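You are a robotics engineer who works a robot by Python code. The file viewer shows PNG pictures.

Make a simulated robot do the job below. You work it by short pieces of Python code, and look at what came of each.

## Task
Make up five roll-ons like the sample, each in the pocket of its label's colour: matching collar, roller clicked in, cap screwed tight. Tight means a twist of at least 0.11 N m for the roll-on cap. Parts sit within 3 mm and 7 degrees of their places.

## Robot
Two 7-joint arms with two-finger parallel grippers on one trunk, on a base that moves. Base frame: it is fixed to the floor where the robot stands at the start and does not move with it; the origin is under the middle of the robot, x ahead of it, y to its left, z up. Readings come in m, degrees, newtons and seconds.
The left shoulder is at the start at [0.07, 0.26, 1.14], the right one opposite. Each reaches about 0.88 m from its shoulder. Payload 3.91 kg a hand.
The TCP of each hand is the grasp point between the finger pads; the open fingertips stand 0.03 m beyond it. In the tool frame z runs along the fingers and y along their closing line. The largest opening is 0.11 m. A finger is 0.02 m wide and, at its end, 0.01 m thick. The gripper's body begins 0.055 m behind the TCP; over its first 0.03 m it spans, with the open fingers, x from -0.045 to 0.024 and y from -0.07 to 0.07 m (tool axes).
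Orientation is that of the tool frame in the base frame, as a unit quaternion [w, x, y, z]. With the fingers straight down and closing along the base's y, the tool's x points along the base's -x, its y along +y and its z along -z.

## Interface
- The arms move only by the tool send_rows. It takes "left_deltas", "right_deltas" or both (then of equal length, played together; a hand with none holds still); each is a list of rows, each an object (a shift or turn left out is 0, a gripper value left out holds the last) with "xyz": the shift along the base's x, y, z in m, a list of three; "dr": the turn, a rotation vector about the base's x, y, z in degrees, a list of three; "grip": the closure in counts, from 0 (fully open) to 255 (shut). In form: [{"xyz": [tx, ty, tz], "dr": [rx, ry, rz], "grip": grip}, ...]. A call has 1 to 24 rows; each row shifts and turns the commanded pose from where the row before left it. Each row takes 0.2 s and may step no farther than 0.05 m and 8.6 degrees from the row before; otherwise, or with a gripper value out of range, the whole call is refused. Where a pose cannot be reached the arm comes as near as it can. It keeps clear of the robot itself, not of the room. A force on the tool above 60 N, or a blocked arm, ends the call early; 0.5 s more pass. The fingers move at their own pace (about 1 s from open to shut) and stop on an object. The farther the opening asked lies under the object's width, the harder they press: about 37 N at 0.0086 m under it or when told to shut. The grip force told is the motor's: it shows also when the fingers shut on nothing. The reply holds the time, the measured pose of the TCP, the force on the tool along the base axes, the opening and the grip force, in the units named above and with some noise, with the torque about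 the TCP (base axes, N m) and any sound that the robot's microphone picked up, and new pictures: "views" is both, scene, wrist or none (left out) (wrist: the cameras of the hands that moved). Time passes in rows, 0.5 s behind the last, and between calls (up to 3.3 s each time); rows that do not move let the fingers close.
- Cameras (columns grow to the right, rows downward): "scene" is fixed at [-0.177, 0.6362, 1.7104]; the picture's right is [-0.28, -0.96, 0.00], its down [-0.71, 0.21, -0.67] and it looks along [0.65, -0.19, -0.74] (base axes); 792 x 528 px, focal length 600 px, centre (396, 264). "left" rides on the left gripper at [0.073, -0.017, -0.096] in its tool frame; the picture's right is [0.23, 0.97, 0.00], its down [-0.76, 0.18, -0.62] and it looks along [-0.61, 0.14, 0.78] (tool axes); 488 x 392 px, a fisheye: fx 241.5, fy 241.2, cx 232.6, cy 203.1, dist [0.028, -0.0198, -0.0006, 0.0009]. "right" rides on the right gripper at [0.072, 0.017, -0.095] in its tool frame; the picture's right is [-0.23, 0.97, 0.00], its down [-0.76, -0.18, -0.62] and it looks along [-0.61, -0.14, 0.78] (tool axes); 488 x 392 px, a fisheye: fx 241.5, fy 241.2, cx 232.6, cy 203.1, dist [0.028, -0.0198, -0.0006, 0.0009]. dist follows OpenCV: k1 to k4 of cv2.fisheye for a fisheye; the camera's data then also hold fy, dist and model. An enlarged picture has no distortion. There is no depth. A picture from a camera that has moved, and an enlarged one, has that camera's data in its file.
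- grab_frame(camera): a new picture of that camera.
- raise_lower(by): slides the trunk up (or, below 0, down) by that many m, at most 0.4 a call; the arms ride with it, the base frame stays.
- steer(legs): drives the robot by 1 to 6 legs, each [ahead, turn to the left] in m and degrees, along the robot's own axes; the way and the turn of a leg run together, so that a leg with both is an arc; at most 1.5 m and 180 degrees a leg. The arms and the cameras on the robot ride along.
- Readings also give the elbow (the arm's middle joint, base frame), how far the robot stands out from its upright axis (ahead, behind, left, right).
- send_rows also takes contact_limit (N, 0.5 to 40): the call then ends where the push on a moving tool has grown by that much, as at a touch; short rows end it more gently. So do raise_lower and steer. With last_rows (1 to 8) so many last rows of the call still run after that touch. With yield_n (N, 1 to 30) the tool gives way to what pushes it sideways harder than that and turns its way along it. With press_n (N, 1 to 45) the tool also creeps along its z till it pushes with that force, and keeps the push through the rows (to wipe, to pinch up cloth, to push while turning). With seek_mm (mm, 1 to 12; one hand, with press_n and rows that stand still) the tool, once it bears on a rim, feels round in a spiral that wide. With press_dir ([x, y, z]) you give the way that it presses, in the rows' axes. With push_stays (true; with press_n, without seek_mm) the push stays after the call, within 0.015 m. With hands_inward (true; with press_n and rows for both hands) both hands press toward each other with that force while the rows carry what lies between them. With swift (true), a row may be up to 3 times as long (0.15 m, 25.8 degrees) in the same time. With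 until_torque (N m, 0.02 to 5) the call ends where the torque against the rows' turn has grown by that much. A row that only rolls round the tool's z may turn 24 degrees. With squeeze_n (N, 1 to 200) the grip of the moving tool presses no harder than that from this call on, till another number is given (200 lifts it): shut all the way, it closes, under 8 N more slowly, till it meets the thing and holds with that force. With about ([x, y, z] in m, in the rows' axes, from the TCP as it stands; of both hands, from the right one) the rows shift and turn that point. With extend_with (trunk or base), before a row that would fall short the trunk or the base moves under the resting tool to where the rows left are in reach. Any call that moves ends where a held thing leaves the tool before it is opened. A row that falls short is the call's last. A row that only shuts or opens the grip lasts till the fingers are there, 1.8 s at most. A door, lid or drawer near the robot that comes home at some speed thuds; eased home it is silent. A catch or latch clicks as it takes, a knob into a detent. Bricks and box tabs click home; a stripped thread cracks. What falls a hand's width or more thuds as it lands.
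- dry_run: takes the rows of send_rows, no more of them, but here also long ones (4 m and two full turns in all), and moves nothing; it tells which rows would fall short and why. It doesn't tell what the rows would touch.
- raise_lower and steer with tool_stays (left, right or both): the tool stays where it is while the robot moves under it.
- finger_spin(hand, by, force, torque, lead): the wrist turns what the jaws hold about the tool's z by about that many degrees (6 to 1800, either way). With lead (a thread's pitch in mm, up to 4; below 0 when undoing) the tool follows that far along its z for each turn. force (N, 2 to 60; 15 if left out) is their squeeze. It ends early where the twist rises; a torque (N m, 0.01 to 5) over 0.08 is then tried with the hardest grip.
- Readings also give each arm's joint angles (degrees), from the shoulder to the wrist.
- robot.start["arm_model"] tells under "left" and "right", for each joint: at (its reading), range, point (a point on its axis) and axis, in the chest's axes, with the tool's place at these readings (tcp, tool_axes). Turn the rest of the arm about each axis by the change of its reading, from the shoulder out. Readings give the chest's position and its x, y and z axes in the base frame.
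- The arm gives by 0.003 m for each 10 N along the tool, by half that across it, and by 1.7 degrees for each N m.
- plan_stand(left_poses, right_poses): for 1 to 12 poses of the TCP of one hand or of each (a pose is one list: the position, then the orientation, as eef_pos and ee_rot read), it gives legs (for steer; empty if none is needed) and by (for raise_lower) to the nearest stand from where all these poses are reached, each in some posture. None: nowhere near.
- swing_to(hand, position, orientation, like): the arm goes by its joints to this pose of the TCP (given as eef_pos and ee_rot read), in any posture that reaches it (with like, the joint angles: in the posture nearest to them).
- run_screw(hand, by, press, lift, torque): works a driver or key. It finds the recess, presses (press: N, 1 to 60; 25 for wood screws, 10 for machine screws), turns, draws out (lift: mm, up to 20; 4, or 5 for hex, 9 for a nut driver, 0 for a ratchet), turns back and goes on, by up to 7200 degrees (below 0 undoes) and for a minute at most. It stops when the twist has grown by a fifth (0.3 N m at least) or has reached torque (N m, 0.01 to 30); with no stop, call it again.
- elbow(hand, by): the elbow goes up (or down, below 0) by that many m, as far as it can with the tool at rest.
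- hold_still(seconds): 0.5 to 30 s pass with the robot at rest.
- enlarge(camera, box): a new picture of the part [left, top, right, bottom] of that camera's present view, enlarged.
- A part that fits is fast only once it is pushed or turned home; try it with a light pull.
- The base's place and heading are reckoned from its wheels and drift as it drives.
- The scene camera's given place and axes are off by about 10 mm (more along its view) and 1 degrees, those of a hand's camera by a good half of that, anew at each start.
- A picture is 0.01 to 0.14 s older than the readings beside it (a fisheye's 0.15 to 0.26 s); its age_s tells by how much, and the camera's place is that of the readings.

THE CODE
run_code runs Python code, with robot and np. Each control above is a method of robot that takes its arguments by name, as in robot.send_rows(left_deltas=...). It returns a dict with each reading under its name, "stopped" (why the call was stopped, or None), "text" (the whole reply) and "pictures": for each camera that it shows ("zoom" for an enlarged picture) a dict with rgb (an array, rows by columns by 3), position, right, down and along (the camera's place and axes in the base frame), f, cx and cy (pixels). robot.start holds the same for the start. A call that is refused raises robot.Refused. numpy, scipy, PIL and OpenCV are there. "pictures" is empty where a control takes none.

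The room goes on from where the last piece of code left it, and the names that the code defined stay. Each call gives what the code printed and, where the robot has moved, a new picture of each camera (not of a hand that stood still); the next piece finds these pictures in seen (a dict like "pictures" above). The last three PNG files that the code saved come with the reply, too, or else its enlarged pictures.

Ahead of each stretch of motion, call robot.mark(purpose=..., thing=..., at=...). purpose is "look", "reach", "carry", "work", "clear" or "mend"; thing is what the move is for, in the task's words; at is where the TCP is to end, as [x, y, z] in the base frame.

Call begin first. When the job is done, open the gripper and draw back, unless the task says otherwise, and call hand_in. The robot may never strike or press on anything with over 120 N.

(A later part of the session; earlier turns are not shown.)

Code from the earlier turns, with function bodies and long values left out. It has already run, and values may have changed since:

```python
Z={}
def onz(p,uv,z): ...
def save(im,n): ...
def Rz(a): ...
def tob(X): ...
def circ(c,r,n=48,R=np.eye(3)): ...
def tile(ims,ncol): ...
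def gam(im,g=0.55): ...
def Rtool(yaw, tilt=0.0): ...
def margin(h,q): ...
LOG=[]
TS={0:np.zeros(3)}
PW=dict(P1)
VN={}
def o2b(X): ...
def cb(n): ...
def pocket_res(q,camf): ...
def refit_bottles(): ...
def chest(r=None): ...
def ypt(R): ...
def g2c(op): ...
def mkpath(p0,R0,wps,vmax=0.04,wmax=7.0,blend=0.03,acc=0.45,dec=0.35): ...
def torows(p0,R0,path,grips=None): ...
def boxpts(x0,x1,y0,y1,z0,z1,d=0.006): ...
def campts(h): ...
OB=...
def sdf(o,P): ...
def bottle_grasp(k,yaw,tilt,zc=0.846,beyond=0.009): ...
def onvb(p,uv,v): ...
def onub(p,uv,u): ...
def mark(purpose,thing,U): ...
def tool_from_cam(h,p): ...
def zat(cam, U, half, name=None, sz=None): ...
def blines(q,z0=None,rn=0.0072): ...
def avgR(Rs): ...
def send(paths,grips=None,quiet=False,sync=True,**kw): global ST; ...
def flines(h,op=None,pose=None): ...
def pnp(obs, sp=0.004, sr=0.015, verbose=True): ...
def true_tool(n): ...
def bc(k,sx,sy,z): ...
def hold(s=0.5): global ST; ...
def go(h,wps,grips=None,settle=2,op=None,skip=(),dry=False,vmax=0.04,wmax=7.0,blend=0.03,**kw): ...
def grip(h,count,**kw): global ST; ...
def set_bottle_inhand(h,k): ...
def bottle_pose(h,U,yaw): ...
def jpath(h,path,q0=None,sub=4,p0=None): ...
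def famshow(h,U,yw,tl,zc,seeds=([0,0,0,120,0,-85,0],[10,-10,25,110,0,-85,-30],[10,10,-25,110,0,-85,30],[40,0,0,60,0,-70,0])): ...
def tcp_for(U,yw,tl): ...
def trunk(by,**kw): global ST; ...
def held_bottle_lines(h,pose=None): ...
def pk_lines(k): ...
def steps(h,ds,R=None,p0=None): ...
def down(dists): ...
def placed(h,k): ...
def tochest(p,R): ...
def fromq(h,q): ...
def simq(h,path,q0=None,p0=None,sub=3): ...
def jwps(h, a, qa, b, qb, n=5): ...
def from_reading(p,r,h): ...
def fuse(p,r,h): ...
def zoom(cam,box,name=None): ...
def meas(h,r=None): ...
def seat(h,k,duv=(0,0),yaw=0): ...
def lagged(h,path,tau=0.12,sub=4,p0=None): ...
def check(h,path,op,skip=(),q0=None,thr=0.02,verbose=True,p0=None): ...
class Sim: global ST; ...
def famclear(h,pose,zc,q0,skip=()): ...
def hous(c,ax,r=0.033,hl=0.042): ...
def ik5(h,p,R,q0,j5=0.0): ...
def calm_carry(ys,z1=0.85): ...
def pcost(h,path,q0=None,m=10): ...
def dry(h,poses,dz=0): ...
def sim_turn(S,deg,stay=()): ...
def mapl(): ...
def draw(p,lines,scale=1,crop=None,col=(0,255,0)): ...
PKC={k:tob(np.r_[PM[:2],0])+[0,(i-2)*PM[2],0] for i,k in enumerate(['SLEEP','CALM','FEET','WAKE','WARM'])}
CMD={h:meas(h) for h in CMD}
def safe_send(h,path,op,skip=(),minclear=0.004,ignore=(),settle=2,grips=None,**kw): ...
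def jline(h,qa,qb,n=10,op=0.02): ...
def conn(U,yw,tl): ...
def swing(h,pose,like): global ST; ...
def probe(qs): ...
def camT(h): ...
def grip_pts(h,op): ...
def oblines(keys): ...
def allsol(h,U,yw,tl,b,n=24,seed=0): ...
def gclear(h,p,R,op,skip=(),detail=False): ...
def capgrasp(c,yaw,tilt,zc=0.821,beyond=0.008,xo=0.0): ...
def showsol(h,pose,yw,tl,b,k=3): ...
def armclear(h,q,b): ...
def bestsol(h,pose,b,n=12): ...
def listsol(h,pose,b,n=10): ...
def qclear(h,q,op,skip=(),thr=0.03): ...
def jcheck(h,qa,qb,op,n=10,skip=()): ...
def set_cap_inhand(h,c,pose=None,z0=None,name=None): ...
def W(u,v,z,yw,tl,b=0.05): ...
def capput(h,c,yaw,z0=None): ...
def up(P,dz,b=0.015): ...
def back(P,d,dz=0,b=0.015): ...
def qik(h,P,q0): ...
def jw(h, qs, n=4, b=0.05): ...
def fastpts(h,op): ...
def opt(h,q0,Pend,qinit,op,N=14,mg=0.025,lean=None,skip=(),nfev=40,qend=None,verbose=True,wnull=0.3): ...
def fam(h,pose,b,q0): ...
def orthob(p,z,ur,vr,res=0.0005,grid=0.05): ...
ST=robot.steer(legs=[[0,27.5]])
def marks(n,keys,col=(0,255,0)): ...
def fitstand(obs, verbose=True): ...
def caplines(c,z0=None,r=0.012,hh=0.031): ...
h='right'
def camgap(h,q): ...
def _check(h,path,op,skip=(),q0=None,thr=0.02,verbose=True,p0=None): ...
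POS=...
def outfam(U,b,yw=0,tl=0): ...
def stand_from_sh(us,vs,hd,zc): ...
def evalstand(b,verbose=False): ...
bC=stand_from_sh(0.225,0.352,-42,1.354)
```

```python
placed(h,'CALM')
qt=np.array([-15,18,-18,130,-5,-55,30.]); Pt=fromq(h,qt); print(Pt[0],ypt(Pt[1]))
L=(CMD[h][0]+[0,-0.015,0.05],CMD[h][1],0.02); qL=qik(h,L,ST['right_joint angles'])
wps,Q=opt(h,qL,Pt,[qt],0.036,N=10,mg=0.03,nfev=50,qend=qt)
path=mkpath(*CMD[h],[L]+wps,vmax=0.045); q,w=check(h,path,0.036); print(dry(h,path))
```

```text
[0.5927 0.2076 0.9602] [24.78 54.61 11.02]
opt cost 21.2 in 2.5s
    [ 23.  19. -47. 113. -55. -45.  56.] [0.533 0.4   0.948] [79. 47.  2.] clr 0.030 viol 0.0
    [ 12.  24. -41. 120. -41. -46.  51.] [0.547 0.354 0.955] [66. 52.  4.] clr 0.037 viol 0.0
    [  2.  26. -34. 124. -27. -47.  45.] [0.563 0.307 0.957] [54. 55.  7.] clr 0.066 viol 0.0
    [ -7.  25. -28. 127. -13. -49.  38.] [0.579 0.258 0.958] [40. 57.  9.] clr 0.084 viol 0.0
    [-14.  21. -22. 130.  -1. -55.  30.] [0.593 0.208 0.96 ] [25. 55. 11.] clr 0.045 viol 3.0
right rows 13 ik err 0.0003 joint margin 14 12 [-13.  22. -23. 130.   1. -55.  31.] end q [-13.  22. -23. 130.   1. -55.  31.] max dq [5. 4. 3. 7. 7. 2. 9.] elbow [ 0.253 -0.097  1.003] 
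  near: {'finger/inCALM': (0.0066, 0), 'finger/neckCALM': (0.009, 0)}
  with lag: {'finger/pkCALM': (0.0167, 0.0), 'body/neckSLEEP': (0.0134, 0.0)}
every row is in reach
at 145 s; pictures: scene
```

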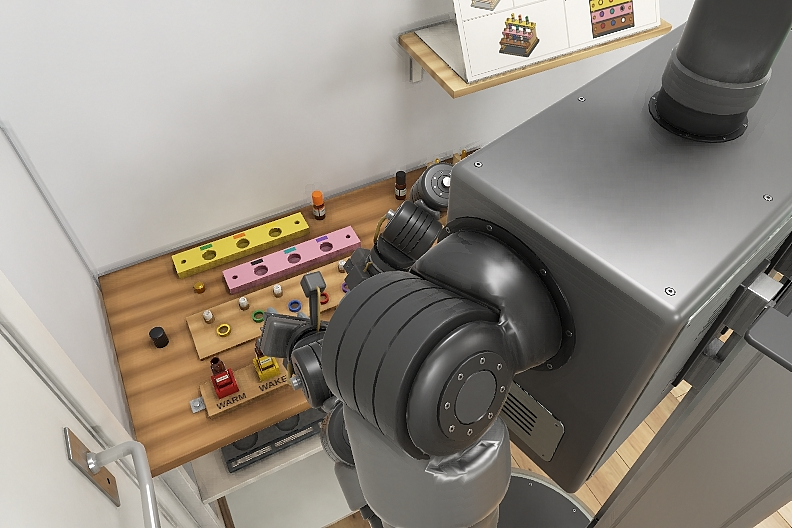

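```python
mark('clear','CALM bottle',Pt[0]); grip(h,g2c(0.036))
r=safe_send(h,path,0.036,settle=0)
if r and not r['stopped']:
    with Sim() as S:
        for k in range(3):
            sim_turn(S,8); print(qclear('left',ST['left_joint angles'],0.036,thr=0.06)[::3],qclear('right',ST['right_joint angles'],0.036,thr=0.06)[::3])
    pl=zat('left',(0.5224,0.43,0.86),50,'e3'); save(gam(draw(pl,[],2),0.7),'o1.png')
```

```text
open 0.0352 gf 0.0 F [0.2 0.4 0.2] ["right joints allow a turn about the tool's z of: [120.0, -270.0]", 'stops so far: 1']
right rows 13 ik err 0.0003 joint margin 14 12 [-13.  22. -23. 130.   1. -55.  31.] end q [-13.  22. -23. 130.   1. -55.  31.] max dq [5. 4. 3. 7. 7. 2. 9.] elbow [ 0.254 -0.098  1.003] 
  near: {'finger/inCALM': (0.0066, 0), 'finger/neckCALM': (0.009, 0)}
  with lag: {'finger/pkCALM': (0.0167, 0.0), 'body/neckSLEEP': (0.0134, 0.0)}
right U [0.5935 0.2085 0.9593] ypt [24.88 54.33 11.53] err mm [ 0.9  0.9 -0.9] deg [0.33 0.51 0.16] read-cam [-0.2 -0.4 -1.4] 
  F [ 0.4  0.2 -0.5] T [-0.    0.04  0.04] open 0.0352 gf 0.0 q [-13.1, 22.6, -23.3, 129.9, -0.2, -55.1, 32.4] elbow [ 0.253 -0.1    1.002] chest z 1.3551
t 148.4 stopped: None ["right joints allow a turn about the tool's z of: [140.0, -200.0]", 'stops so far: 1']
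(array([0.4253, 0.6113, 0.9936]), {}) (array([0.5974, 0.272 , 0.959 ]), {})
(array([0.376 , 0.6482, 0.9936]), {}) (array([0.5937, 0.3362, 0.959 ]), {})
(array([0.3221, 0.678 , 0.9936]), {}) (array([0.581 , 0.3992, 0.959 ]), {})
at 148 s; pictures: scene, right, o1.png
```

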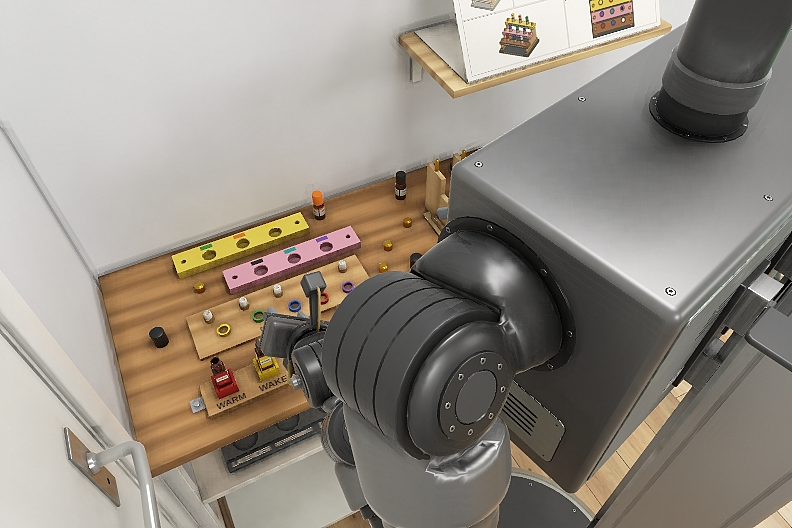

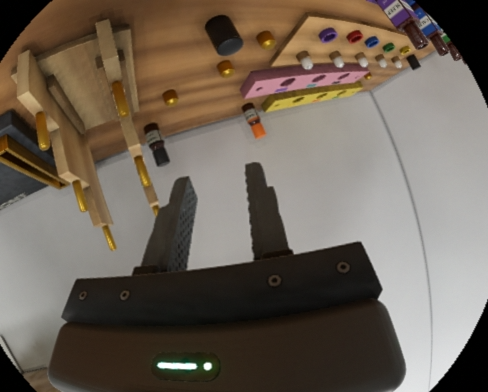

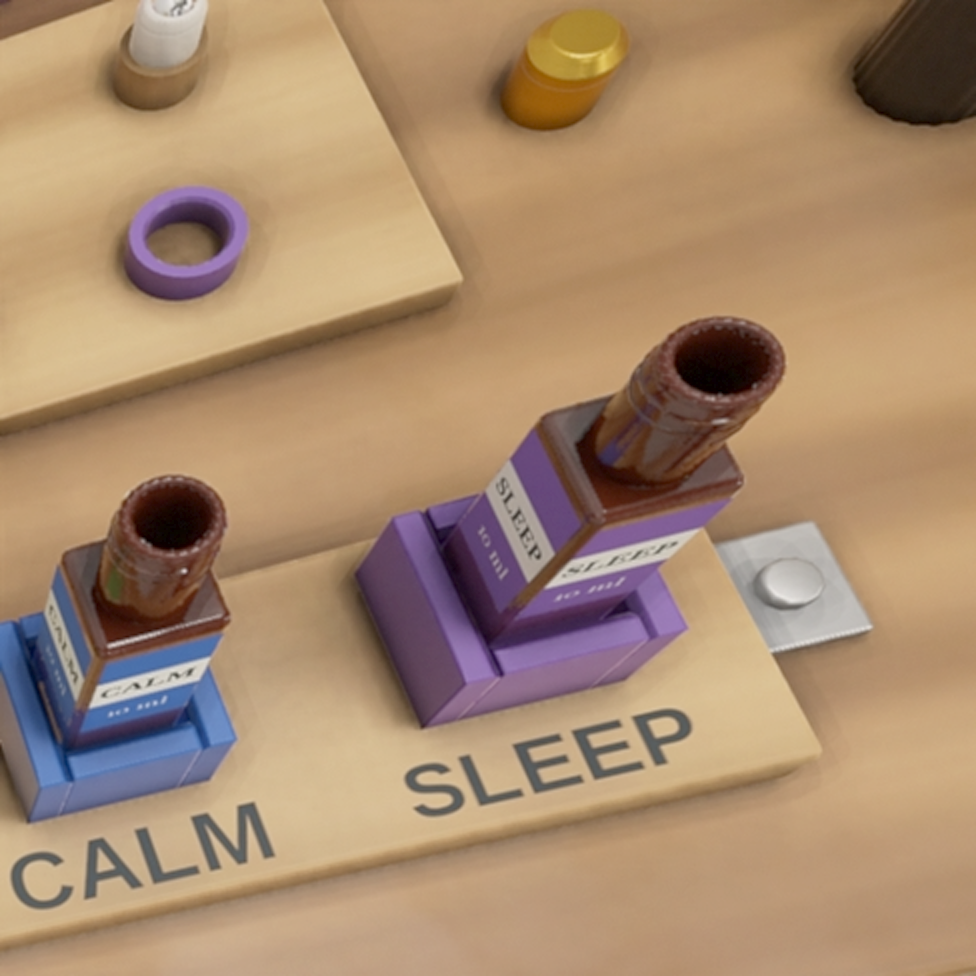

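```python
mark('reach','red collar',np.array([0.6214,0.4725,0.84]))
ST=robot.steer(legs=[[-0.03,22],[-0.115,0],[0,-75]]); LOG.append({k:v for k,v in ST.items() if k!='pictures'})
print(ST['text'])
TS[4]=TS[3].copy(); CUR=4
hold(0.5)
for h in CMD: CMD[h]=meas(h); print(h,CMD[h][0],ypt(CMD[h][1]))
print(chest())
```

```text
t: 153.9
left_eef_pos: [0.4069, 0.1793, 0.9929]
left_ee_rot: [0.029, 0.705, -0.525, 0.476]
left_ft_force: [0.8, -0.3, -0.2]
left_torque: [0.0, -0.01, 0.01]
left_opening: 0.0355
left_grip_force: 0.0
left_joint angles: [-22.2, 7.9, -12.1, 137.9, 0.1, -57.7, 149.9]
left_elbow: [0.0708, 0.4848, 0.9936]
right_eef_pos: [0.252, -0.1679, 0.9581]
right_ee_rot: [0.458, 0.184, 0.869, 0.017]
right_ft_force: [0.6, 0.7, 0.6]
right_torque: [0.02, -0.01, 0.02]
right_opening: 0.0352
right_grip_force: 0.1
right_joint angles: [-13.0, 22.5, -23.3, 129.8, -0.1, -55.1, 32.3]
right_elbow: [-0.2033, -0.1624, 1.004]
trunk travel left (down, up): [-0.864, 0.076]
robot x, y, heading: [-0.0365, 0.1961, -27.9]
stands out: [0.457, 0.284, 0.366, 0.468]
chest position: [-0.0356, 0.1921, 1.3541]
chest axes: [[0.8843, -0.4669, 0.0], [0.4669, 0.8843, 0.0001], [-0.0001, 0.0, 1.0]]
stops so far: 1
left [0.4496 0.0879 0.9919] [108.12 -55.46 -27.39]
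right [ 0.2262 -0.219   0.9589] [-30.17  54.33  11.39]
(array([0.0199, 0.1929, 1.3541]), array([[ 0.7674,  0.6412, -0.    ],
       [-0.6412,  0.7674, -0.0001],
       [ 0.    ,  0.0001,  1.    ]]))
at 154 s; pictures: scene, right, left
```

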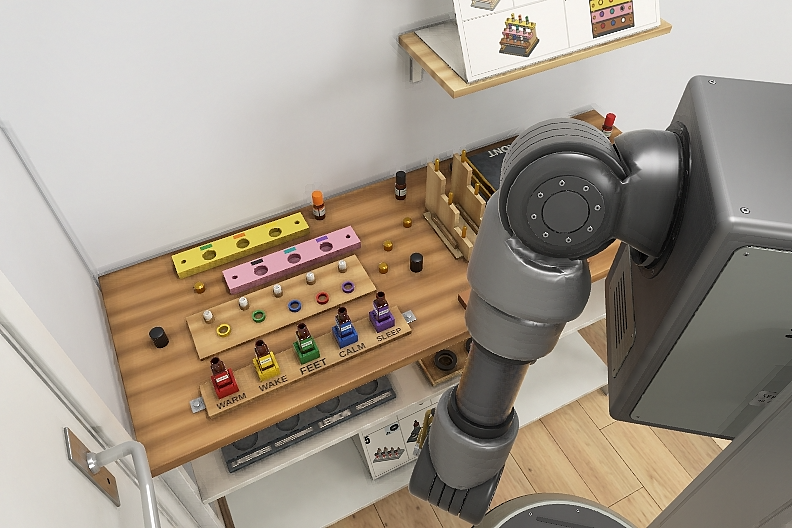

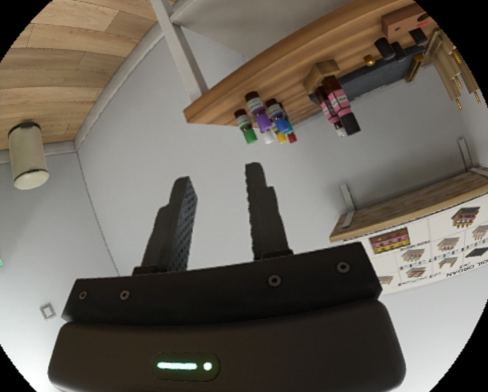

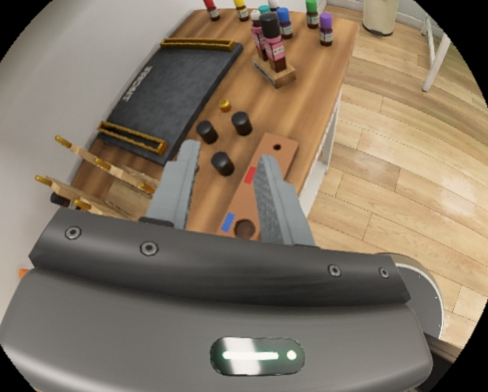

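```python
keys=[k for k in PW if k not in ('WAKE','FEET','SLEEP','WARM','CALM','cap5','cap_r2')]
zat('left',(0.55,-0.01,0.82),55,'f1'); zat('left',(0.56,-0.19,0.88),45,'f2'); zat('left',(0.72,0.15,0.93),55,'f3'); zat('right',(0.56,-0.16,0.88),45,'f4')
save(tile([marks(n,keys) for n in ('f1','f2','f3','f4')],2),'o1.png')
ps=zat('scene',(0.58,0.54,0.83),80,'f5'); save(marks('f5',keys),'o2.png')
save(gam(Z['sample']['rgb'],0.8),'o3.png')
```

```text
f1 brownR [407.1 314.9]
f1 cap_r1 [249.9 192.1]
f2 samp_cap [209.1 183.2]
f2 samp_rol [159.  156.3]
f2 vet [270.5 126.1]
f2 teal [197.1 119. ]
f3 peg2R [423.9 244.4]
f3 peg3R [277.4 178.1]
f3 peg3L [208.5 287.8]
f4 samp_cap [272. 365.]
f4 samp_rol [217.  379.2]
f5 col_purple [571.3 143.3]
f5 col_red [486.2 179.8]
f5 col_blue [395.3 205.3]
f5 col_yellow [160.8 285.7]
f5 col_green [276.3 239. ]
f5 rol5 [551.7  65. ]
f5 rol4 [445.7 105.6]
f5 rol3 [336.2 145.5]
f5 rol1 [106.1 232.5]
f5 boltR [772.1 240.8]
f5 nut1 [686.9  74.5]
f5 nut2 [702.5   0.8]
f5 rol2 [223.4 187.7]
at 154 s; pictures: o1.png, o2.png, o3.png
```

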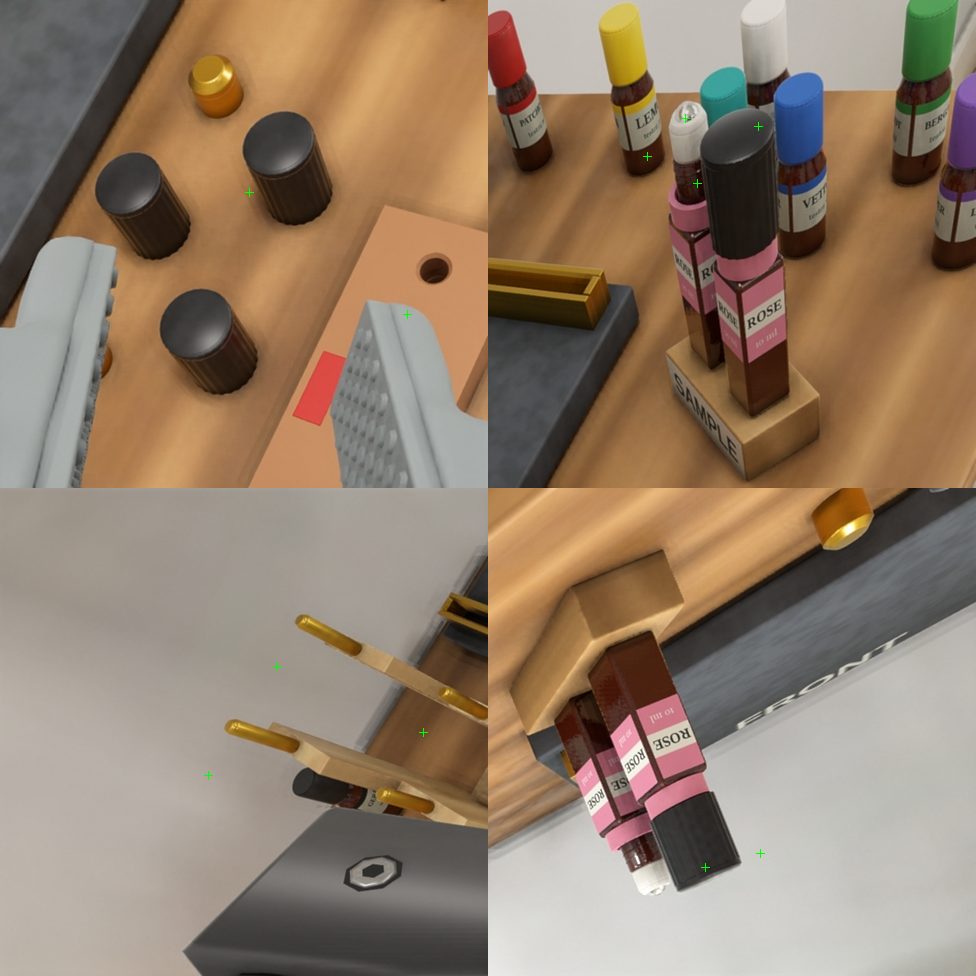

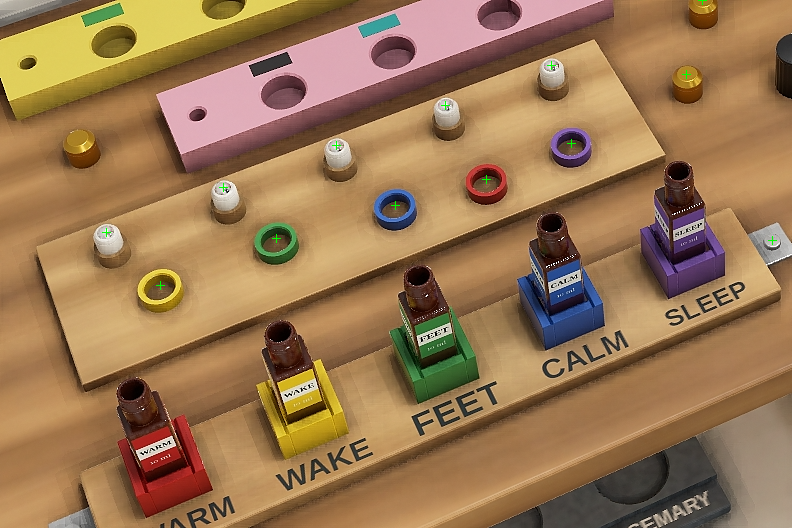

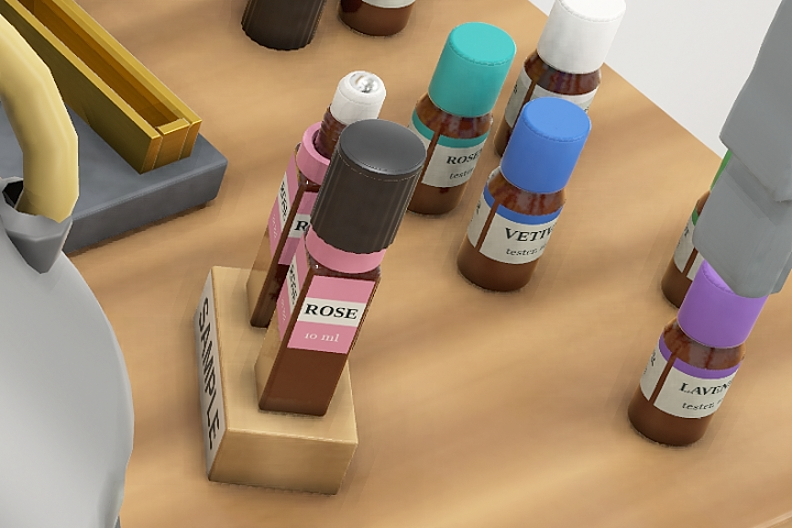

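```python
O4={'f1':{'cap_r1':(278.5,144.5),'brownR':(434,268)},'f2':{'samp_cap':(250,137),'samp_rol':(201,111),'vet':(310,86),'teal':(235,81)},'f3':{'peg3R':(301,133),'peg3L':(231,239),'peg2R':(447,207)},'f4':{'samp_cap':(223,390),'samp_rol':(169,400)}}
fitstand(O4)
print(onz(cb('f1'),(128.5,183),0.831),onz(cb('f1'),(196,324),0.831),onz(cb('f1'),(278.5,144.5),0.831))
```

```text
TS [0.0113 0.0071 0.0097] sd [0.0016 0.0008 0.0029] view [ 0.0001  0.0001  0.0004 -0.0025  0.001   0.0004 -0.     -0.0002 -0.      0.0008  0.     -0.0005]
[ 2.2 -0.9  0.5  0.9 -0.6 -0.1 -2.   0.  -0.1  2.4  0.7 -0.3  0.1  0.3  1.1  0.  -4.2 -2.5 -1.2 -1.9  1.1  0.8]
chest [0.0159 0.1944 1.3541] heading -38.0398149276135
[0.6004 0.0001 0.831 ] [0.5509 0.0396 0.831 ] [ 0.5544 -0.0288  0.831 ]
at 154 s; pictures: none, as the robot has not moved
```

```python
h='left'
OB['capA']=('c',np.array([0.6004,0.0]),0.0125,0.831); OB['capB']=('c',np.array([0.551,0.0396]),0.0125,0.831)
COL={'SLEEP':'col_purple','WARM':'col_red','WAKE':'col_yellow','FEET':'col_green','CALM':'col_blue'}
for k in COL.values(): OB[k]=('c',tob(PW[k])[:2],0.0105,0.816)
for i in range(1,6): OB['rol%d'%i]=('c',tob(PW['rol%d'%i])[:2],0.008,0.834)
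YW=-50
def V(u,v,z,yw=None,b=0.02): return (np.array([u,v,z],float),Rtool(YW if yw is None else yw,0),b)
c=OB['col_purple'][1]; Hv=V(c[0],c[1],0.885); qH=qik(h,Hv,[56,75,-103,95,-45,-12,90]); print(qH.round(0))
jcheck(h,ST['left_joint angles'],qH,0.036)
with Sim() as S:
    ST['left_joint angles']=qH.tolist(); CMD[h]=Hv[:2]
    for k in ('SLEEP','WARM','WAKE','FEET','CALM'):
        c=OB[COL[k]][1]; b=PKC[k]
        S.run(h,[V(c[0],c[1],0.90),V(c[0],c[1],0.839)],0.032,skip=(COL[k],))
        S.run(h,[V(c[0],c[1],0.92,b=0.04),V(b[0],b[1],0.955),V(b[0],b[1],0.905)],0.021,skip=(COL[k],'in'+k,'neck'+k))
        S.run(h,[V(b[0],b[1],0.945)],0.03,skip=(COL[k],'in'+k,'neck'+k))
```

```text
[  61.   77. -100.   99.  -53.  -11.   96.]
0.0 [0.448 0.104 0.991] [110. -55. -27.] tip z 0.975 el [0.17 0.46 0.99] {}
0.1 [0.435 0.045 1.004] [ 92. -59. -41.] tip z 0.990 el [0.24 0.46 0.99] {}
0.2 [0.416 0.006 1.003] [ 68. -58. -53.] tip z 0.990 el [0.3  0.46 1.  ] {}
0.3 [ 0.401 -0.009  0.986] [ 34. -38. -60.] tip z 0.972 el [0.36 0.46 1.01] {}
0.4 [ 0.401 -0.002  0.956] [ -3.   9. -57.] tip z 0.939 el [0.42 0.46 1.04] {}
0.5 [0.419 0.027 0.92 ] [-26.  26. -47.] tip z 0.900 el [0.47 0.47 1.08] {}
0.6 [0.455 0.076 0.887] [-39.  26. -34.] tip z 0.864 el [0.5  0.48 1.12] {'finger/brown': 0.0274}
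0.7 [0.504 0.144 0.865] [-46.  21. -22.] tip z 0.839 el [0.53 0.5  1.17] {'finger/brown': 0.0072, 'finger/table': 0.0254}
0.8 [0.556 0.227 0.858] [-49.  14. -12.] tip z 0.830 el [0.54 0.52 1.22] {'finger/brown': 0.0179, 'finger/table': 0.0215}
0.9 [0.599 0.321 0.866] [-51.   7.  -5.] tip z 0.836 el [0.54 0.55 1.26] {'finger/nut1': 0.0208, 'finger/cap_mid': 0.0221}
1.0 [0.624 0.419 0.885] [-50.  -0.   0.] tip z 0.855 el [0.53 0.58 1.29] {'finger/rol5': 0.0297}
left rows 4 ik err 0.0002 joint margin 29 0 [  63.   78. -100.  100.  -55.  -11.   97.] end q [  56.   73. -102.   92.  -46.  -11.   94.] max dq [3. 2. 1. 3. 4. 0. 1.] elbow [0.539 0.562 1.27 ] 
  near: {'finger/tray': (0.002, 3), 'finger/table': (0.0092, 3)}
left rows 8 ik err 0.0003 joint margin 18 5 [ 64.  83. -99. 126. -62. -22. 116.] end q [  60.   80. -102.  121.  -55.  -25.  112.] max dq [4. 3. 2. 8. 5. 4. 7.] elbow [0.52  0.596 1.3  ] 
  near: {'finger/tray': (0.0189, 0)}
  with lag: {'finger/table': (0.0106, 0.0), 'finger/tray': (0.0034, 0.0)}
left rows 3 ik err 0.0002 joint margin 18 2 [ 64.  83. -99. 126. -63. -22. 116.] end q [ 64.  83. -99. 126. -63. -22. 116.] max dq [2. 1. 1. 3. 4. 1. 2.] elbow [0.513 0.608 1.317] 
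  near: {}
left rows 7 ik err 0.0002 joint margin 21 0 [ 64.  84. -99. 123. -61. -21. 112.] end q [  55.   77. -105.   91.  -41.   -8.   89.] max dq [3. 3. 2. 8. 5. 4. 7.] elbow [0.523 0.588 1.284] 
  near: {'finger/tray': (0.002, 6), 'finger/table': (0.0092, 6), 'finger/neckSLEEP': (0.0119, 1), 'finger/rol4': (0.014, 6), 'finger/col_blue': (0.0182, 6)}
  with lag: {'finger/neckSLEEP': (0.008, 2.0)}
left rows 11 ik err 0.0003 joint margin 25 10 [  59.  105. -122.   95.  -27.    3.   68.] end q [  59.  105. -122.   95.  -27.    3.   68.] max dq [4. 5. 6. 5. 6. 3. 5.] elbow [0.407 0.692 1.377] 
  near: {'finger/tray': (0.0196, 0), 'finger/neckWAKE': (0.0198, 6)}
  with lag: {'finger/table': (0.0107, 0.0), 'finger/tray': (0.0035, 0.0), 'finger/rol4': (0.0168, 0.0), 'finger/neckWAKE': (0.0187, 7.0)}
left rows 3 ik err 0.0002 joint margin 28 0 [  58.  106. -119.   96.  -30.    3.   67.] end q [  58.  110. -113.   99.  -35.    3.   66.] max dq [1. 3. 4. 2. 4. 0. 1.] elbow [0.382 0.702 1.4  ] 
  near: {}
left rows 7 ik err 0.0002 joint margin 29 6 [  51.   84. -118.   69.  -24.   15.   75.] end q [  51.   84. -118.   69.  -24.   15.   75.] max dq [3. 5. 3. 7. 6. 3. 3.] elbow [0.496 0.623 1.3  ] 
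  near: {'finger/rol1': (0.0004, 6), 'finger/tray': (0.002, 6), 'finger/table': (0.0092, 6), 'finger/neckWARM': (0.0144, 0)}
  with lag: {'finger/neckWARM': (0.0104, 1.75)}
left rows 8 ik err 0.0002 joint margin 28 7 [  61.  103. -119.  105.  -33.   -6.   75.] end q [  61.  103. -119.  105.  -33.   -6.   75.] max dq [ 5.  5.  5. 10.  8.  5.  4.] elbow [0.418 0.686 1.368] 
  near: {'finger/rol1': (0.0114, 0), 'finger/tray': (0.02, 0)}
  with lag: {'finger/table': (0.0107, 0.0), 'finger/tray': (0.0035, 0.0), 'finger/rol1': (0.0059, 0.0)}
left rows 3 ik err 0.0002 joint margin 31 0 [  62.  104. -116.  106.  -36.   -6.   75.] end q [  62.  108. -111.  109.  -42.   -6.   75.] max dq [0. 2. 4. 2. 4. 0. 0.] elbow [0.392 0.698 1.387] 
  near: {}
left rows 7 ik err 0.0002 joint margin 32 6 [  56.   83. -115.   78.  -31.    6.   78.] end q [  56.   83. -115.   78.  -31.    6.   78.] max dq [3. 5. 3. 7. 5. 3. 1.] elbow [0.504 0.615 1.301] 
  near: {'finger/rol2': (-0.0007, 6), 'finger/tray': (0.002, 6), 'finger/table': (0.0092, 6), 'finger/neckWAKE': (0.0144, 0)}
  with lag: {'finger/neckWAKE': (0.0096, 1.75)}
left rows 9 ik err 0.0003 joint margin 27 6 [  65.  102. -110.  117.  -48.  -14.   87.] end q [  63.   97. -115.  113.  -39.  -15.   86.] max dq [4. 4. 4. 8. 7. 4. 4.] elbow [0.445 0.67  1.352] 
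  near: {'finger/rol2': (0.0103, 0), 'finger/tray': (0.0178, 0)}
  with lag: {'finger/table': (0.0105, 0.0), 'finger/tray': (0.0033, 0.0), 'finger/rol2': (0.0048, 0.0)}
left rows 3 ik err 0.0002 joint margin 27 2 [  65.  102. -109.  117.  -48.  -14.   87.] end q [  65.  102. -109.  117.  -48.  -14.   87.] max dq [1. 2. 3. 2. 4. 0. 1.] elbow [0.421 0.684 1.367] 
  near: {}
left rows 7 ik err 0.0003 joint margin 29 0 [  66.  101. -109.  115.  -48.  -12.   87.] end q [  59.   80. -113.   86.  -36.   -2.   84.] max dq [3. 4. 2. 7. 5. 3. 1.] elbow [0.515 0.602 1.296] 
  near: {'finger/tray': (0.002, 6), 'finger/rol3': (0.0071, 6), 'finger/table': (0.0092, 6), 'finger/neckFEET': (0.0125, 1), 'finger/col_red': (0.0182, 6)}
  with lag: {'finger/neckFEET': (0.0084, 1.75)}
left rows 8 ik err 0.0003 joint margin 21 5 [  68.   94. -107.  123.  -55.  -19.  101.] end q [  64.   90. -112.  118.  -46.  -21.   98.] max dq [4. 4. 3. 9. 7. 4. 6.] elbow [0.482 0.64  1.33 ] 
  near: {'finger/rol3': (0.0176, 0), 'finger/tray': (0.0199, 0)}
  with lag: {'finger/table': (0.0107, 0.0), 'finger/tray': (0.0035, 0.0), 'finger/rol3': (0.0123, 0.0)}
left rows 3 ik err 0.0002 joint margin 21 2 [  68.   94. -108.  123.  -55.  -19.  101.] end q [  68.   94. -108.  123.  -55.  -19.  101.] max dq [2. 2. 2. 2. 4. 1. 1.] elbow [0.465 0.655 1.344] 
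  near: {}
at 154 s; pictures: none, as the robot has not moved
```

```python
YW=-15
c=OB['col_purple'][1]; Hv=V(c[0],c[1],0.872); qH=qik(h,Hv,[61,77,-102,97,-50,-11,130]); print(qH.round(0))
q0=np.array(ST['left_joint angles'])
for init in ([[10,35,-40,135,-15,-15,145],[45,60,-80,120,-40,0,135]],[[-15,45,-15,135,-20,-30,140],[10,75,-45,120,-50,-15,130]]):
    wps,Q=opt(h,q0,Hv,init+[qH],0.034,N=18,mg=0.045,nfev=80,qend=qH)
    path=mkpath(*CMD[h],wps,vmax=0.042); check(h,path,0.034); print(simq(h,path)[::3].round(0))
```

```text
[  61.   76. -102.   97.  -50.  -11.  131.]
opt cost 33.2 in 9.8s
    [-22.  24. -12. 134.  -8. -48. 157.] [0.465 0.126 0.972] [ 97. -55. -37.] clr 0.116 viol 0.0
    [-20.  37. -13. 131. -17. -42. 162.] [0.485 0.149 0.954] [ 79. -48. -42.] clr 0.095 viol 0.0
    [-16.  48. -14. 127. -26. -36. 165.] [0.507 0.174 0.937] [ 59. -34. -43.] clr 0.076 viol 0.0
    [-11.  56. -16. 122. -36. -30. 164.] [0.53  0.203 0.923] [ 40. -19. -40.] clr 0.061 viol 0.0
    [ -5.  62. -19. 117. -45. -24. 160.] [0.553 0.238 0.912] [ 25.  -8. -34.] clr 0.050 viol 0.0
    [  1.  66. -22. 112. -54. -20. 153.] [0.574 0.278 0.905] [ 12.  -2. -26.] clr 0.045 viol 0.0
    [  6.  68. -26. 107. -62. -17. 144.] [0.593 0.322 0.899] [  2.   1. -17.] clr 0.045 viol 0.0
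    [ 10.  70. -30. 101. -68. -18. 134.] [0.61  0.37  0.892] [-7.  1. -8.] clr 0.042 viol 0.0
    [ 13.  70. -34.  94. -71. -21. 121.] [0.624 0.419 0.872] [-15.  -0.  -0.] clr 0.024 viol 0.0
left rows 20 ik err 0.0002 joint margin 7 0 [-22.  12. -12. 137.  -2. -55. 152.] end q [ 12.  69. -32.  94. -72. -21. 121.] max dq [3. 7. 2. 3. 5. 4. 6.] elbow [0.49  0.596 1.214] 
  near: {}
[[-22.  12. -12. 137.  -2. -55. 152.]
 [-21.  31. -13. 133. -13. -45. 160.]
 [-16.  46. -14. 127. -25. -37. 164.]
 [ -9.  57. -16. 121. -38. -28. 163.]
 [ -1.  64. -21. 113. -52. -21. 155.]
 [  7.  68. -26. 105. -65. -18. 141.]
 [ 11.  70. -31.  95. -71. -21. 124.]]
opt cost 33.2 in 7.6s
    [-22.  24. -12. 134.  -8. -48. 157.] [0.465 0.126 0.972] [ 97. -55. -37.] clr 0.116 viol 0.0
    [-19.  37. -13. 131. -17. -42. 162.] [0.486 0.148 0.954] [ 79. -48. -42.] clr 0.095 viol 0.0
    [-15.  48. -14. 127. -26. -36. 165.] [0.508 0.173 0.937] [ 59. -34. -43.] clr 0.076 viol 0.0
    [-10.  56. -16. 122. -36. -29. 164.] [0.53  0.203 0.923] [ 40. -19. -40.] clr 0.061 viol 0.0
    [ -4.  62. -19. 117. -45. -24. 160.] [0.553 0.238 0.912] [ 25.  -8. -33.] clr 0.050 viol 0.0
    [  1.  66. -23. 112. -54. -19. 153.] [0.574 0.277 0.905] [ 12.  -2. -25.] clr 0.045 viol 0.0
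    [  7.  68. -26. 106. -62. -17. 144.] [0.594 0.322 0.9  ] [  2.   1. -17.] clr 0.045 viol 0.0
    [ 10.  70. -30. 101. -68. -18. 134.] [0.61  0.37  0.892] [-7.  1. -8.] clr 0.042 viol 0.0
    [ 13.  70. -34.  94. -71. -21. 121.] [0.624 0.419 0.872] [-15.  -0.  -0.] clr 0.024 viol 0.0
left rows 20 ik err 0.0002 joint margin 7 0 [-22.  12. -12. 137.  -2. -55. 152.] end q [ 12.  69. -32.  94. -72. -21. 121.] max dq [3. 7. 2. 3. 5. 4. 6.] elbow [0.49  0.596 1.214] 
  near: {}
[[-22.  12. -12. 137.  -2. -55. 152.]
 [-21.  31. -13. 132. -13. -45. 160.]
 [-16.  46. -14. 127. -25. -37. 165.]
 [ -9.  57. -17. 121. -39. -28. 163.]
 [ -1.  64. -21. 113. -52. -20. 155.]
 [  7.  68. -26. 105. -65. -17. 141.]
 [ 11.  70. -32.  95. -71. -20. 124.]]
at 154 s; pictures: none, as the robot has not moved
```

```python
for qs in ([65,72,-95,125,-45,0,145],[70,72,-100,120,-40,5,140],[75,75,-100,118,-45,0,140]):
    print(qs); jcheck(h,q0,qs,0.036,n=8)
    with Sim() as S:
        ST['left_joint angles']=list(qs); CMD[h]=fromq(h,np.array(qs,float)); S.run(h,[V(c[0]-0.005,c[1]-0.01,0.93),Hv],0.034)
```

```text
[65, 72, -95, 125, -45, 0, 145]
0.0 [0.448 0.104 0.991] [110. -55. -27.] tip z 0.975 el [0.17 0.46 0.99] {}
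0.12 [0.433 0.03  1.042] [ 97. -67. -41.] tip z 1.031 el [0.25 0.46 0.99] {}
0.25 [ 0.401 -0.014  1.071] [ 81. -74. -54.] tip z 1.063 el [0.33 0.45 1.  ] {}
0.38 [ 0.37  -0.028  1.073] [ 55. -72. -66.] tip z 1.066 el [0.41 0.45 1.03] {}
0.5 [ 0.356 -0.015  1.054] [ 15. -50. -68.] tip z 1.044 el [0.47 0.45 1.08] {}
0.62 [0.366 0.02  1.024] [-15.  -7. -61.] tip z 1.010 el [0.52 0.47 1.13] {}
0.75 [0.396 0.073 0.997] [-26.   2. -51.] tip z 0.978 el [0.55 0.49 1.19] {}
0.88 [0.436 0.141 0.982] [-29.  -2. -41.] tip z 0.959 el [0.56 0.52 1.24] {}
1.0 [0.472 0.217 0.98 ] [-26.  -7. -33.] tip z 0.955 el [0.55 0.55 1.29] {}
left rows 10 ik err 0.0002 joint margin 20 0 [ 65.  73. -95. 124. -47.  -0. 145.] end q [  61.   76. -102.   97.  -50.  -11.  131.] max dq [3. 2. 2. 5. 5. 2. 3.] elbow [0.535 0.575 1.289] 
  near: {}
[70, 72, -100, 120, -40, 5, 140]
0.0 [0.448 0.104 0.991] [110. -55. -27.] tip z 0.975 el [0.17 0.46 0.99] {}
0.12 [0.434 0.026 1.042] [ 97. -68. -41.] tip z 1.031 el [0.26 0.45 0.99] {}
0.25 [ 0.403 -0.021  1.072] [ 82. -75. -56.] tip z 1.064 el [0.34 0.45 1.  ] {}
0.38 [ 0.374 -0.037  1.074] [ 55. -74. -67.] tip z 1.067 el [0.42 0.44 1.03] {}
0.5 [ 0.364 -0.026  1.054] [ 10. -47. -70.] tip z 1.044 el [0.48 0.45 1.08] {}
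0.62 [0.38  0.008 1.024] [-20.   3. -63.] tip z 1.010 el [0.53 0.46 1.14] {}
0.75 [0.417 0.061 0.998] [-31.   9. -52.] tip z 0.980 el [0.55 0.48 1.2 ] {}
0.88 [0.463 0.128 0.985] [-32.   4. -43.] tip z 0.963 el [0.56 0.51 1.25] {}
1.0 [0.502 0.204 0.986] [-28.  -3. -36.] tip z 0.962 el [0.55 0.55 1.3 ] {}
left rows 10 ik err 0.0003 joint margin 24 0 [  71.   73. -100.  120.  -42.    4.  140.] end q [  66.   75. -108.   97.  -49.  -11.  132.] max dq [3. 2. 2. 4. 5. 3. 2.] elbow [0.538 0.572 1.294] 
  near: {}
[75, 75, -100, 118, -45, 0, 140]
0.0 [0.448 0.104 0.991] [110. -55. -27.] tip z 0.975 el [0.17 0.46 0.99] {}
0.12 [0.436 0.025 1.041] [ 96. -67. -42.] tip z 1.030 el [0.26 0.45 0.99] {}
0.25 [ 0.409 -0.022  1.068] [ 78. -73. -57.] tip z 1.060 el [0.35 0.44 1.  ] {}
0.38 [ 0.388 -0.036  1.067] [ 45. -67. -68.] tip z 1.058 el [0.43 0.44 1.04] {}
0.5 [ 0.39  -0.023  1.045] [ -1. -16. -67.] tip z 1.034 el [0.49 0.45 1.09] {}
0.62 [0.418 0.014 1.017] [-25.  18. -57.] tip z 1.001 el [0.54 0.46 1.15] {}
0.75 [0.467 0.072 0.996] [-32.  17. -45.] tip z 0.976 el [0.56 0.49 1.22] {}
0.88 [0.52  0.146 0.99 ] [-32.  11. -35.] tip z 0.966 el [0.56 0.52 1.27] {}
1.0 [0.561 0.229 0.996] [-27.   5. -28.] tip z 0.969 el [0.55 0.56 1.32] {}
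left rows 9 ik err 0.0003 joint margin 25 5 [  74.   79. -106.  107.  -59.  -10.  137.] end q [  66.   75. -109.   97.  -48.  -11.  132.] max dq [3. 2. 2. 4. 4. 2. 2.] elbow [0.539 0.571 1.295] 
  near: {}
at 154 s; pictures: none, as the robot has not moved
```

```python
mark('reach','purple collar',np.r_[c,0.839])
r=safe_send(h,path,0.0355,settle=0)
if r and not r['stopped']:
    ST=robot.elbow(hand='left',by=0.078); LOG.append({k:v for k,v in ST.items() if k!='pictures'}); print(ST['left_joint angles'],o2b(ST['left_elbow']),ST['stopped'])
    hold(0.5); CMD[h]=meas(h); print(CMD[h][0],ypt(CMD[h][1]))
```

```text
left rows 20 ik err 0.0002 joint margin 7 0 [-22.  12. -12. 137.  -2. -55. 152.] end q [ 12.  69. -32.  94. -72. -21. 121.] max dq [3. 7. 2. 3. 5. 4. 6.] elbow [0.49  0.596 1.214] 
  near: {}
left U [0.6233 0.4201 0.8716] ypt [-14.88   0.1   -0.11] err mm [-0.4  1.  -0.4] deg [-0.13 -0.06  0.12] read-cam [-0.4  0.6  0.1] 
  F [-0.2  0.   0.1] T [ 0.03  0.01 -0.01] open 0.0355 gf 0.0 q [11.5, 69.6, -32.2, 94.0, -71.2, -21.4, 121.4] elbow [0.49  0.6   1.216] chest z 1.3541
t 158.9 stopped: None ["left joints allow a turn about the tool's z of: [300.0, -50.0]", 'stops so far: 1']
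[60.2, 75.9, -101.0, 97.0, -50.8, -11.5, 131.0] [0.5354 0.5758 1.2865] None
[0.6239 0.42   0.8708] [-14.89  -0.02  -0.04]
at 161 s; pictures: scene, left
```

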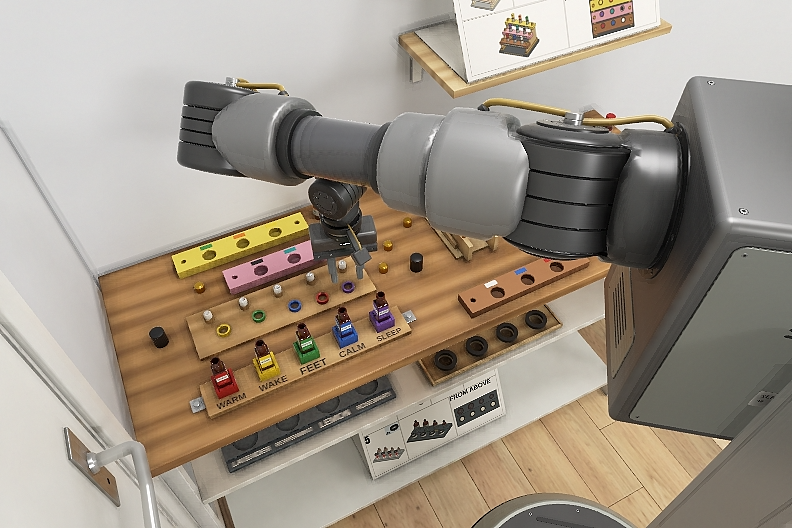

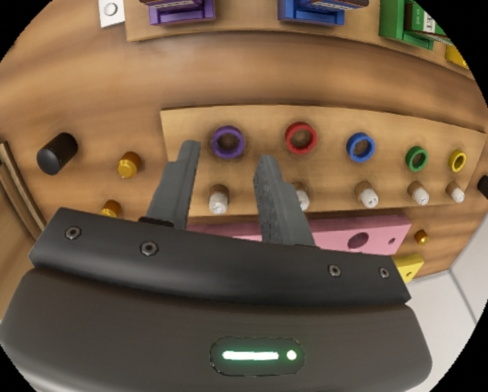

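```python
def ring(c,z,r): return circ([c[0],c[1],z],r,64)
zat('left',(0.645,0.44,0.82),75,'g1'); zat('left',(0.65,0.60,0.82),75,'g2'); zat('left',(0.65,0.31,0.82),75,'g3')
p1=zat('left',(0.6237,0.419,0.812),33,'g4'); p2=zat('left',(0.672,0.409,0.822),33,'g5')
save(tile([marks(n,keys) for n in ('g1','g2','g3')],3),'o1.png')
c=OB['col_purple'][1]
save(tile([gam(draw(p1,[ring(c,0.8157,0.01025),ring(c,0.8157,0.0075),ring(c,0.807,0.01025)],2),0.8),gam(draw(p2,[ring(OB['rol5'][1],0.8288,0.004)],2),0.8)],2),'o2.png')
```

```text
g1 col_purple [140.6 175.9]
g1 col_red [367.7 158. ]
g1 rol5 [111.6 369.6]
g1 rol4 [362.5 358.4]
g2 col_purple [ 62.3 372.4]
g2 col_red [125.4 367.4]
g2 col_blue [184.7 372.1]
g2 col_yellow [332.4 373.3]
g2 col_green [256.6 377.6]
g2 rol5 [ 54.2 426.2]
g2 rol4 [124.  423.1]
g2 rol3 [192.9 421.2]
g2 rol1 [332.5 415.4]
g2 cap_left [434.3 411.4]
g2 pinkR [ 24.4 464.3]
g2 rol2 [262.2 418.6]
g3 cap_mid [138.4 195.3]
g3 nut1 [376.  227.5]
g3 nut2 [333.1 329.8]
at 161 s; pictures: o1.png, o2.png
```

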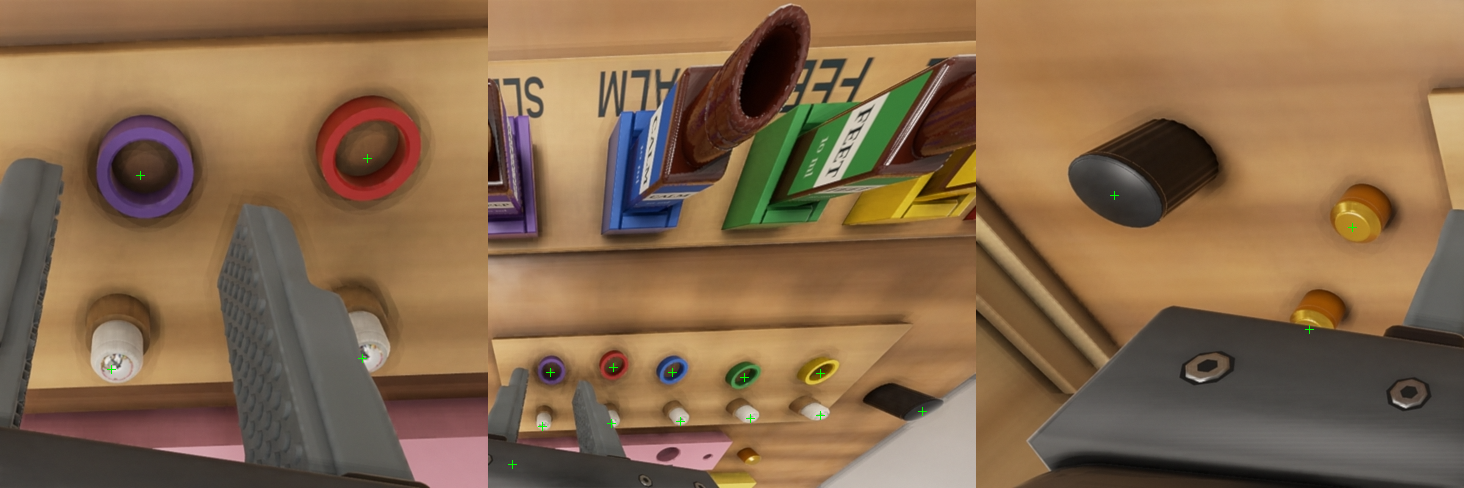

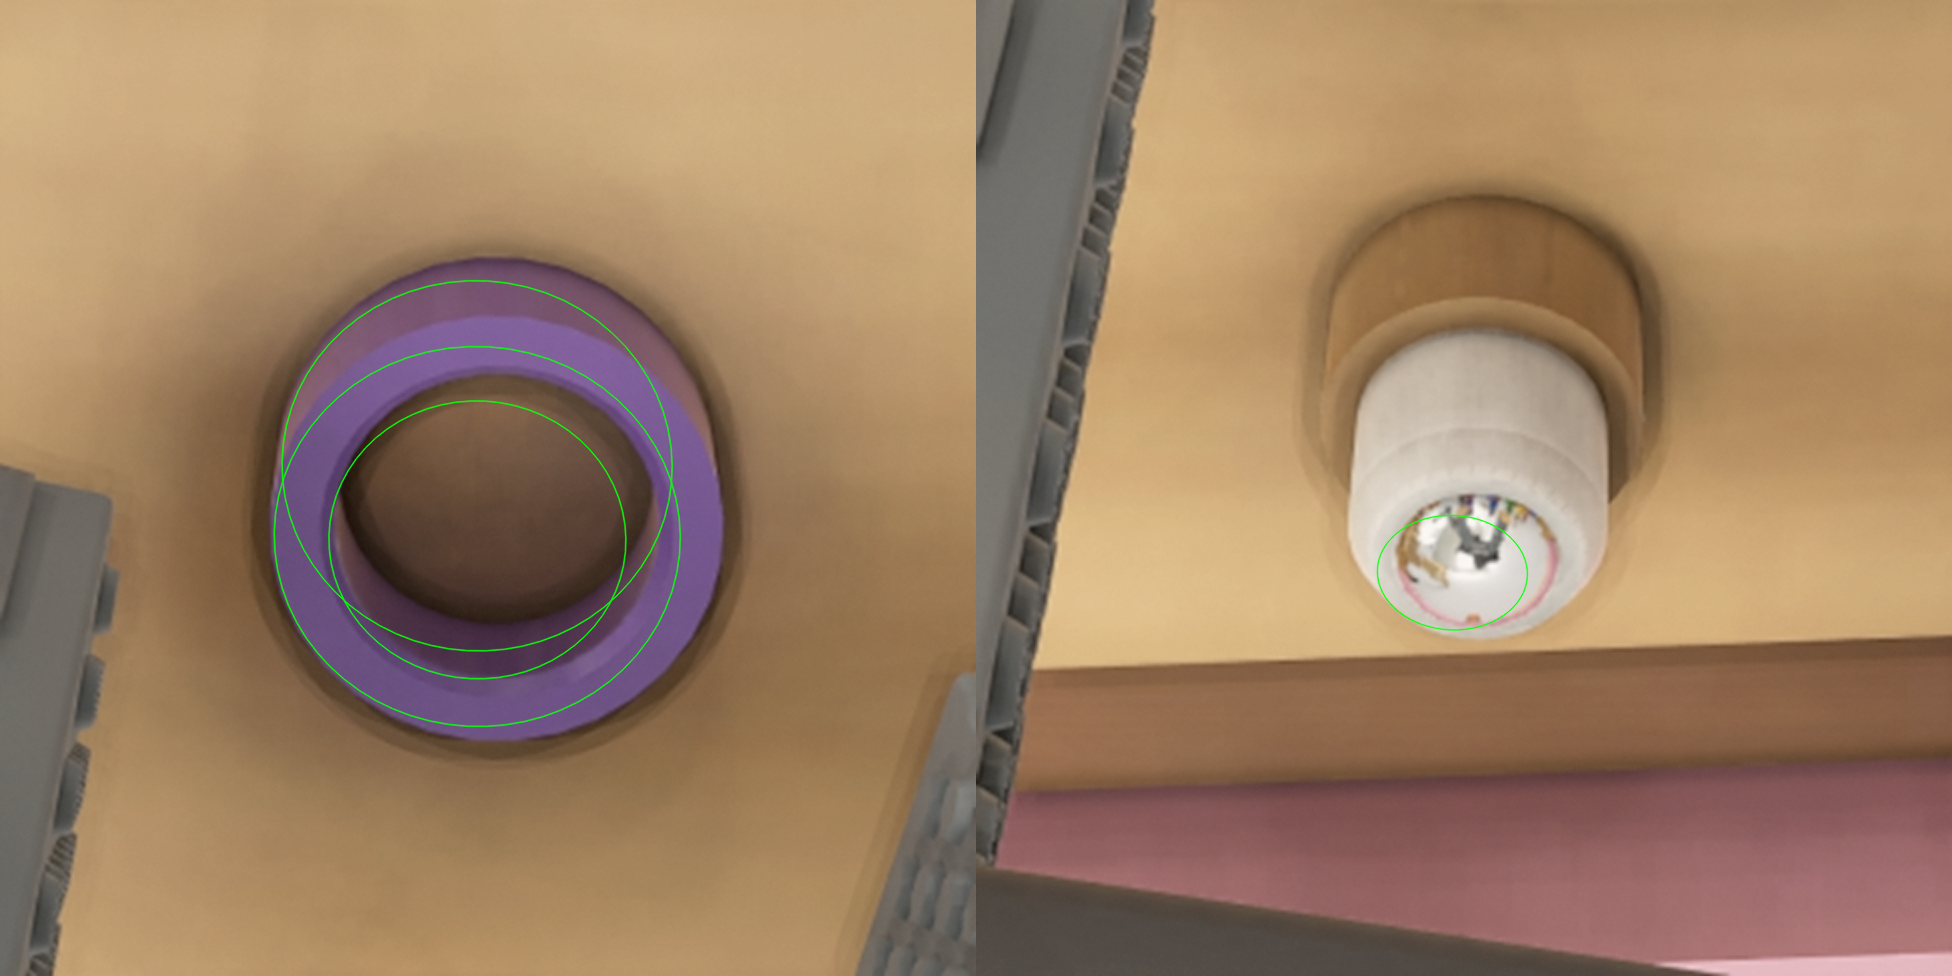

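```python
O4.update({'g4':{'col_purple':(249.25,264.25)},'g5':{'rol5':(251,280)},'g1':{'col_red':(369.5,153.5)},'g2':{'col_blue':(185,371),'col_green':(256,376.5),'col_yellow':(332.5,372.5)},'g3':{'cap_mid':(140,190.5),'nut1':(378,222)}})
fitstand(O4)
print(CMD[h][0], true_tool('g4')[0])
VN.pop('g4'); print(onz(cb('g4'),(249.25,264.25),0.8157), tob(PW['col_purple']))
ps=zat('scene',(0.6237,0.419,0.825),22,'g6')
save(tile([gam(draw(ps,[ring(c,0.8157,0.0113),ring(c,0.8075,0.0113)]+flines(h),2),0.8)],1),'o1.png')
```

```text
TS [0.0119 0.0066 0.0095] sd [0.0007 0.0006 0.0018] view [ 0.0001  0.0004  0.0001 -0.0033  0.0011  0.0001  0.0001 -0.0003 -0.0001  0.0012  0.0007 -0.0004 -0.0005  0.0004 -0.0001 -0.0002  0.001  -0.0002]
[ 2.2 -0.6  0.5  1.3 -0.5 -0.  -1.9 -0.1  0.   2.2  0.8 -0.7 -0.1  0.6  0.9  0.4 -4.3 -2.2 -0.8 -2.1  1.4  0.7 -0.2 -0.3 -3.3 -0.8  2.8  1.1  1.   0.1  1.8  0.3  1.  -0.1  0.9  2.1  0.5  3.3]
chest [0.0164 0.1934 1.3541] heading -38.03978830925491
[0.6243 0.4193 0.8708] [0.6246 0.4189 0.8712]
[0.6234 0.4195 0.8157] [0.6237 0.4191 0.8157]
at 161 s; pictures: o1.png
```

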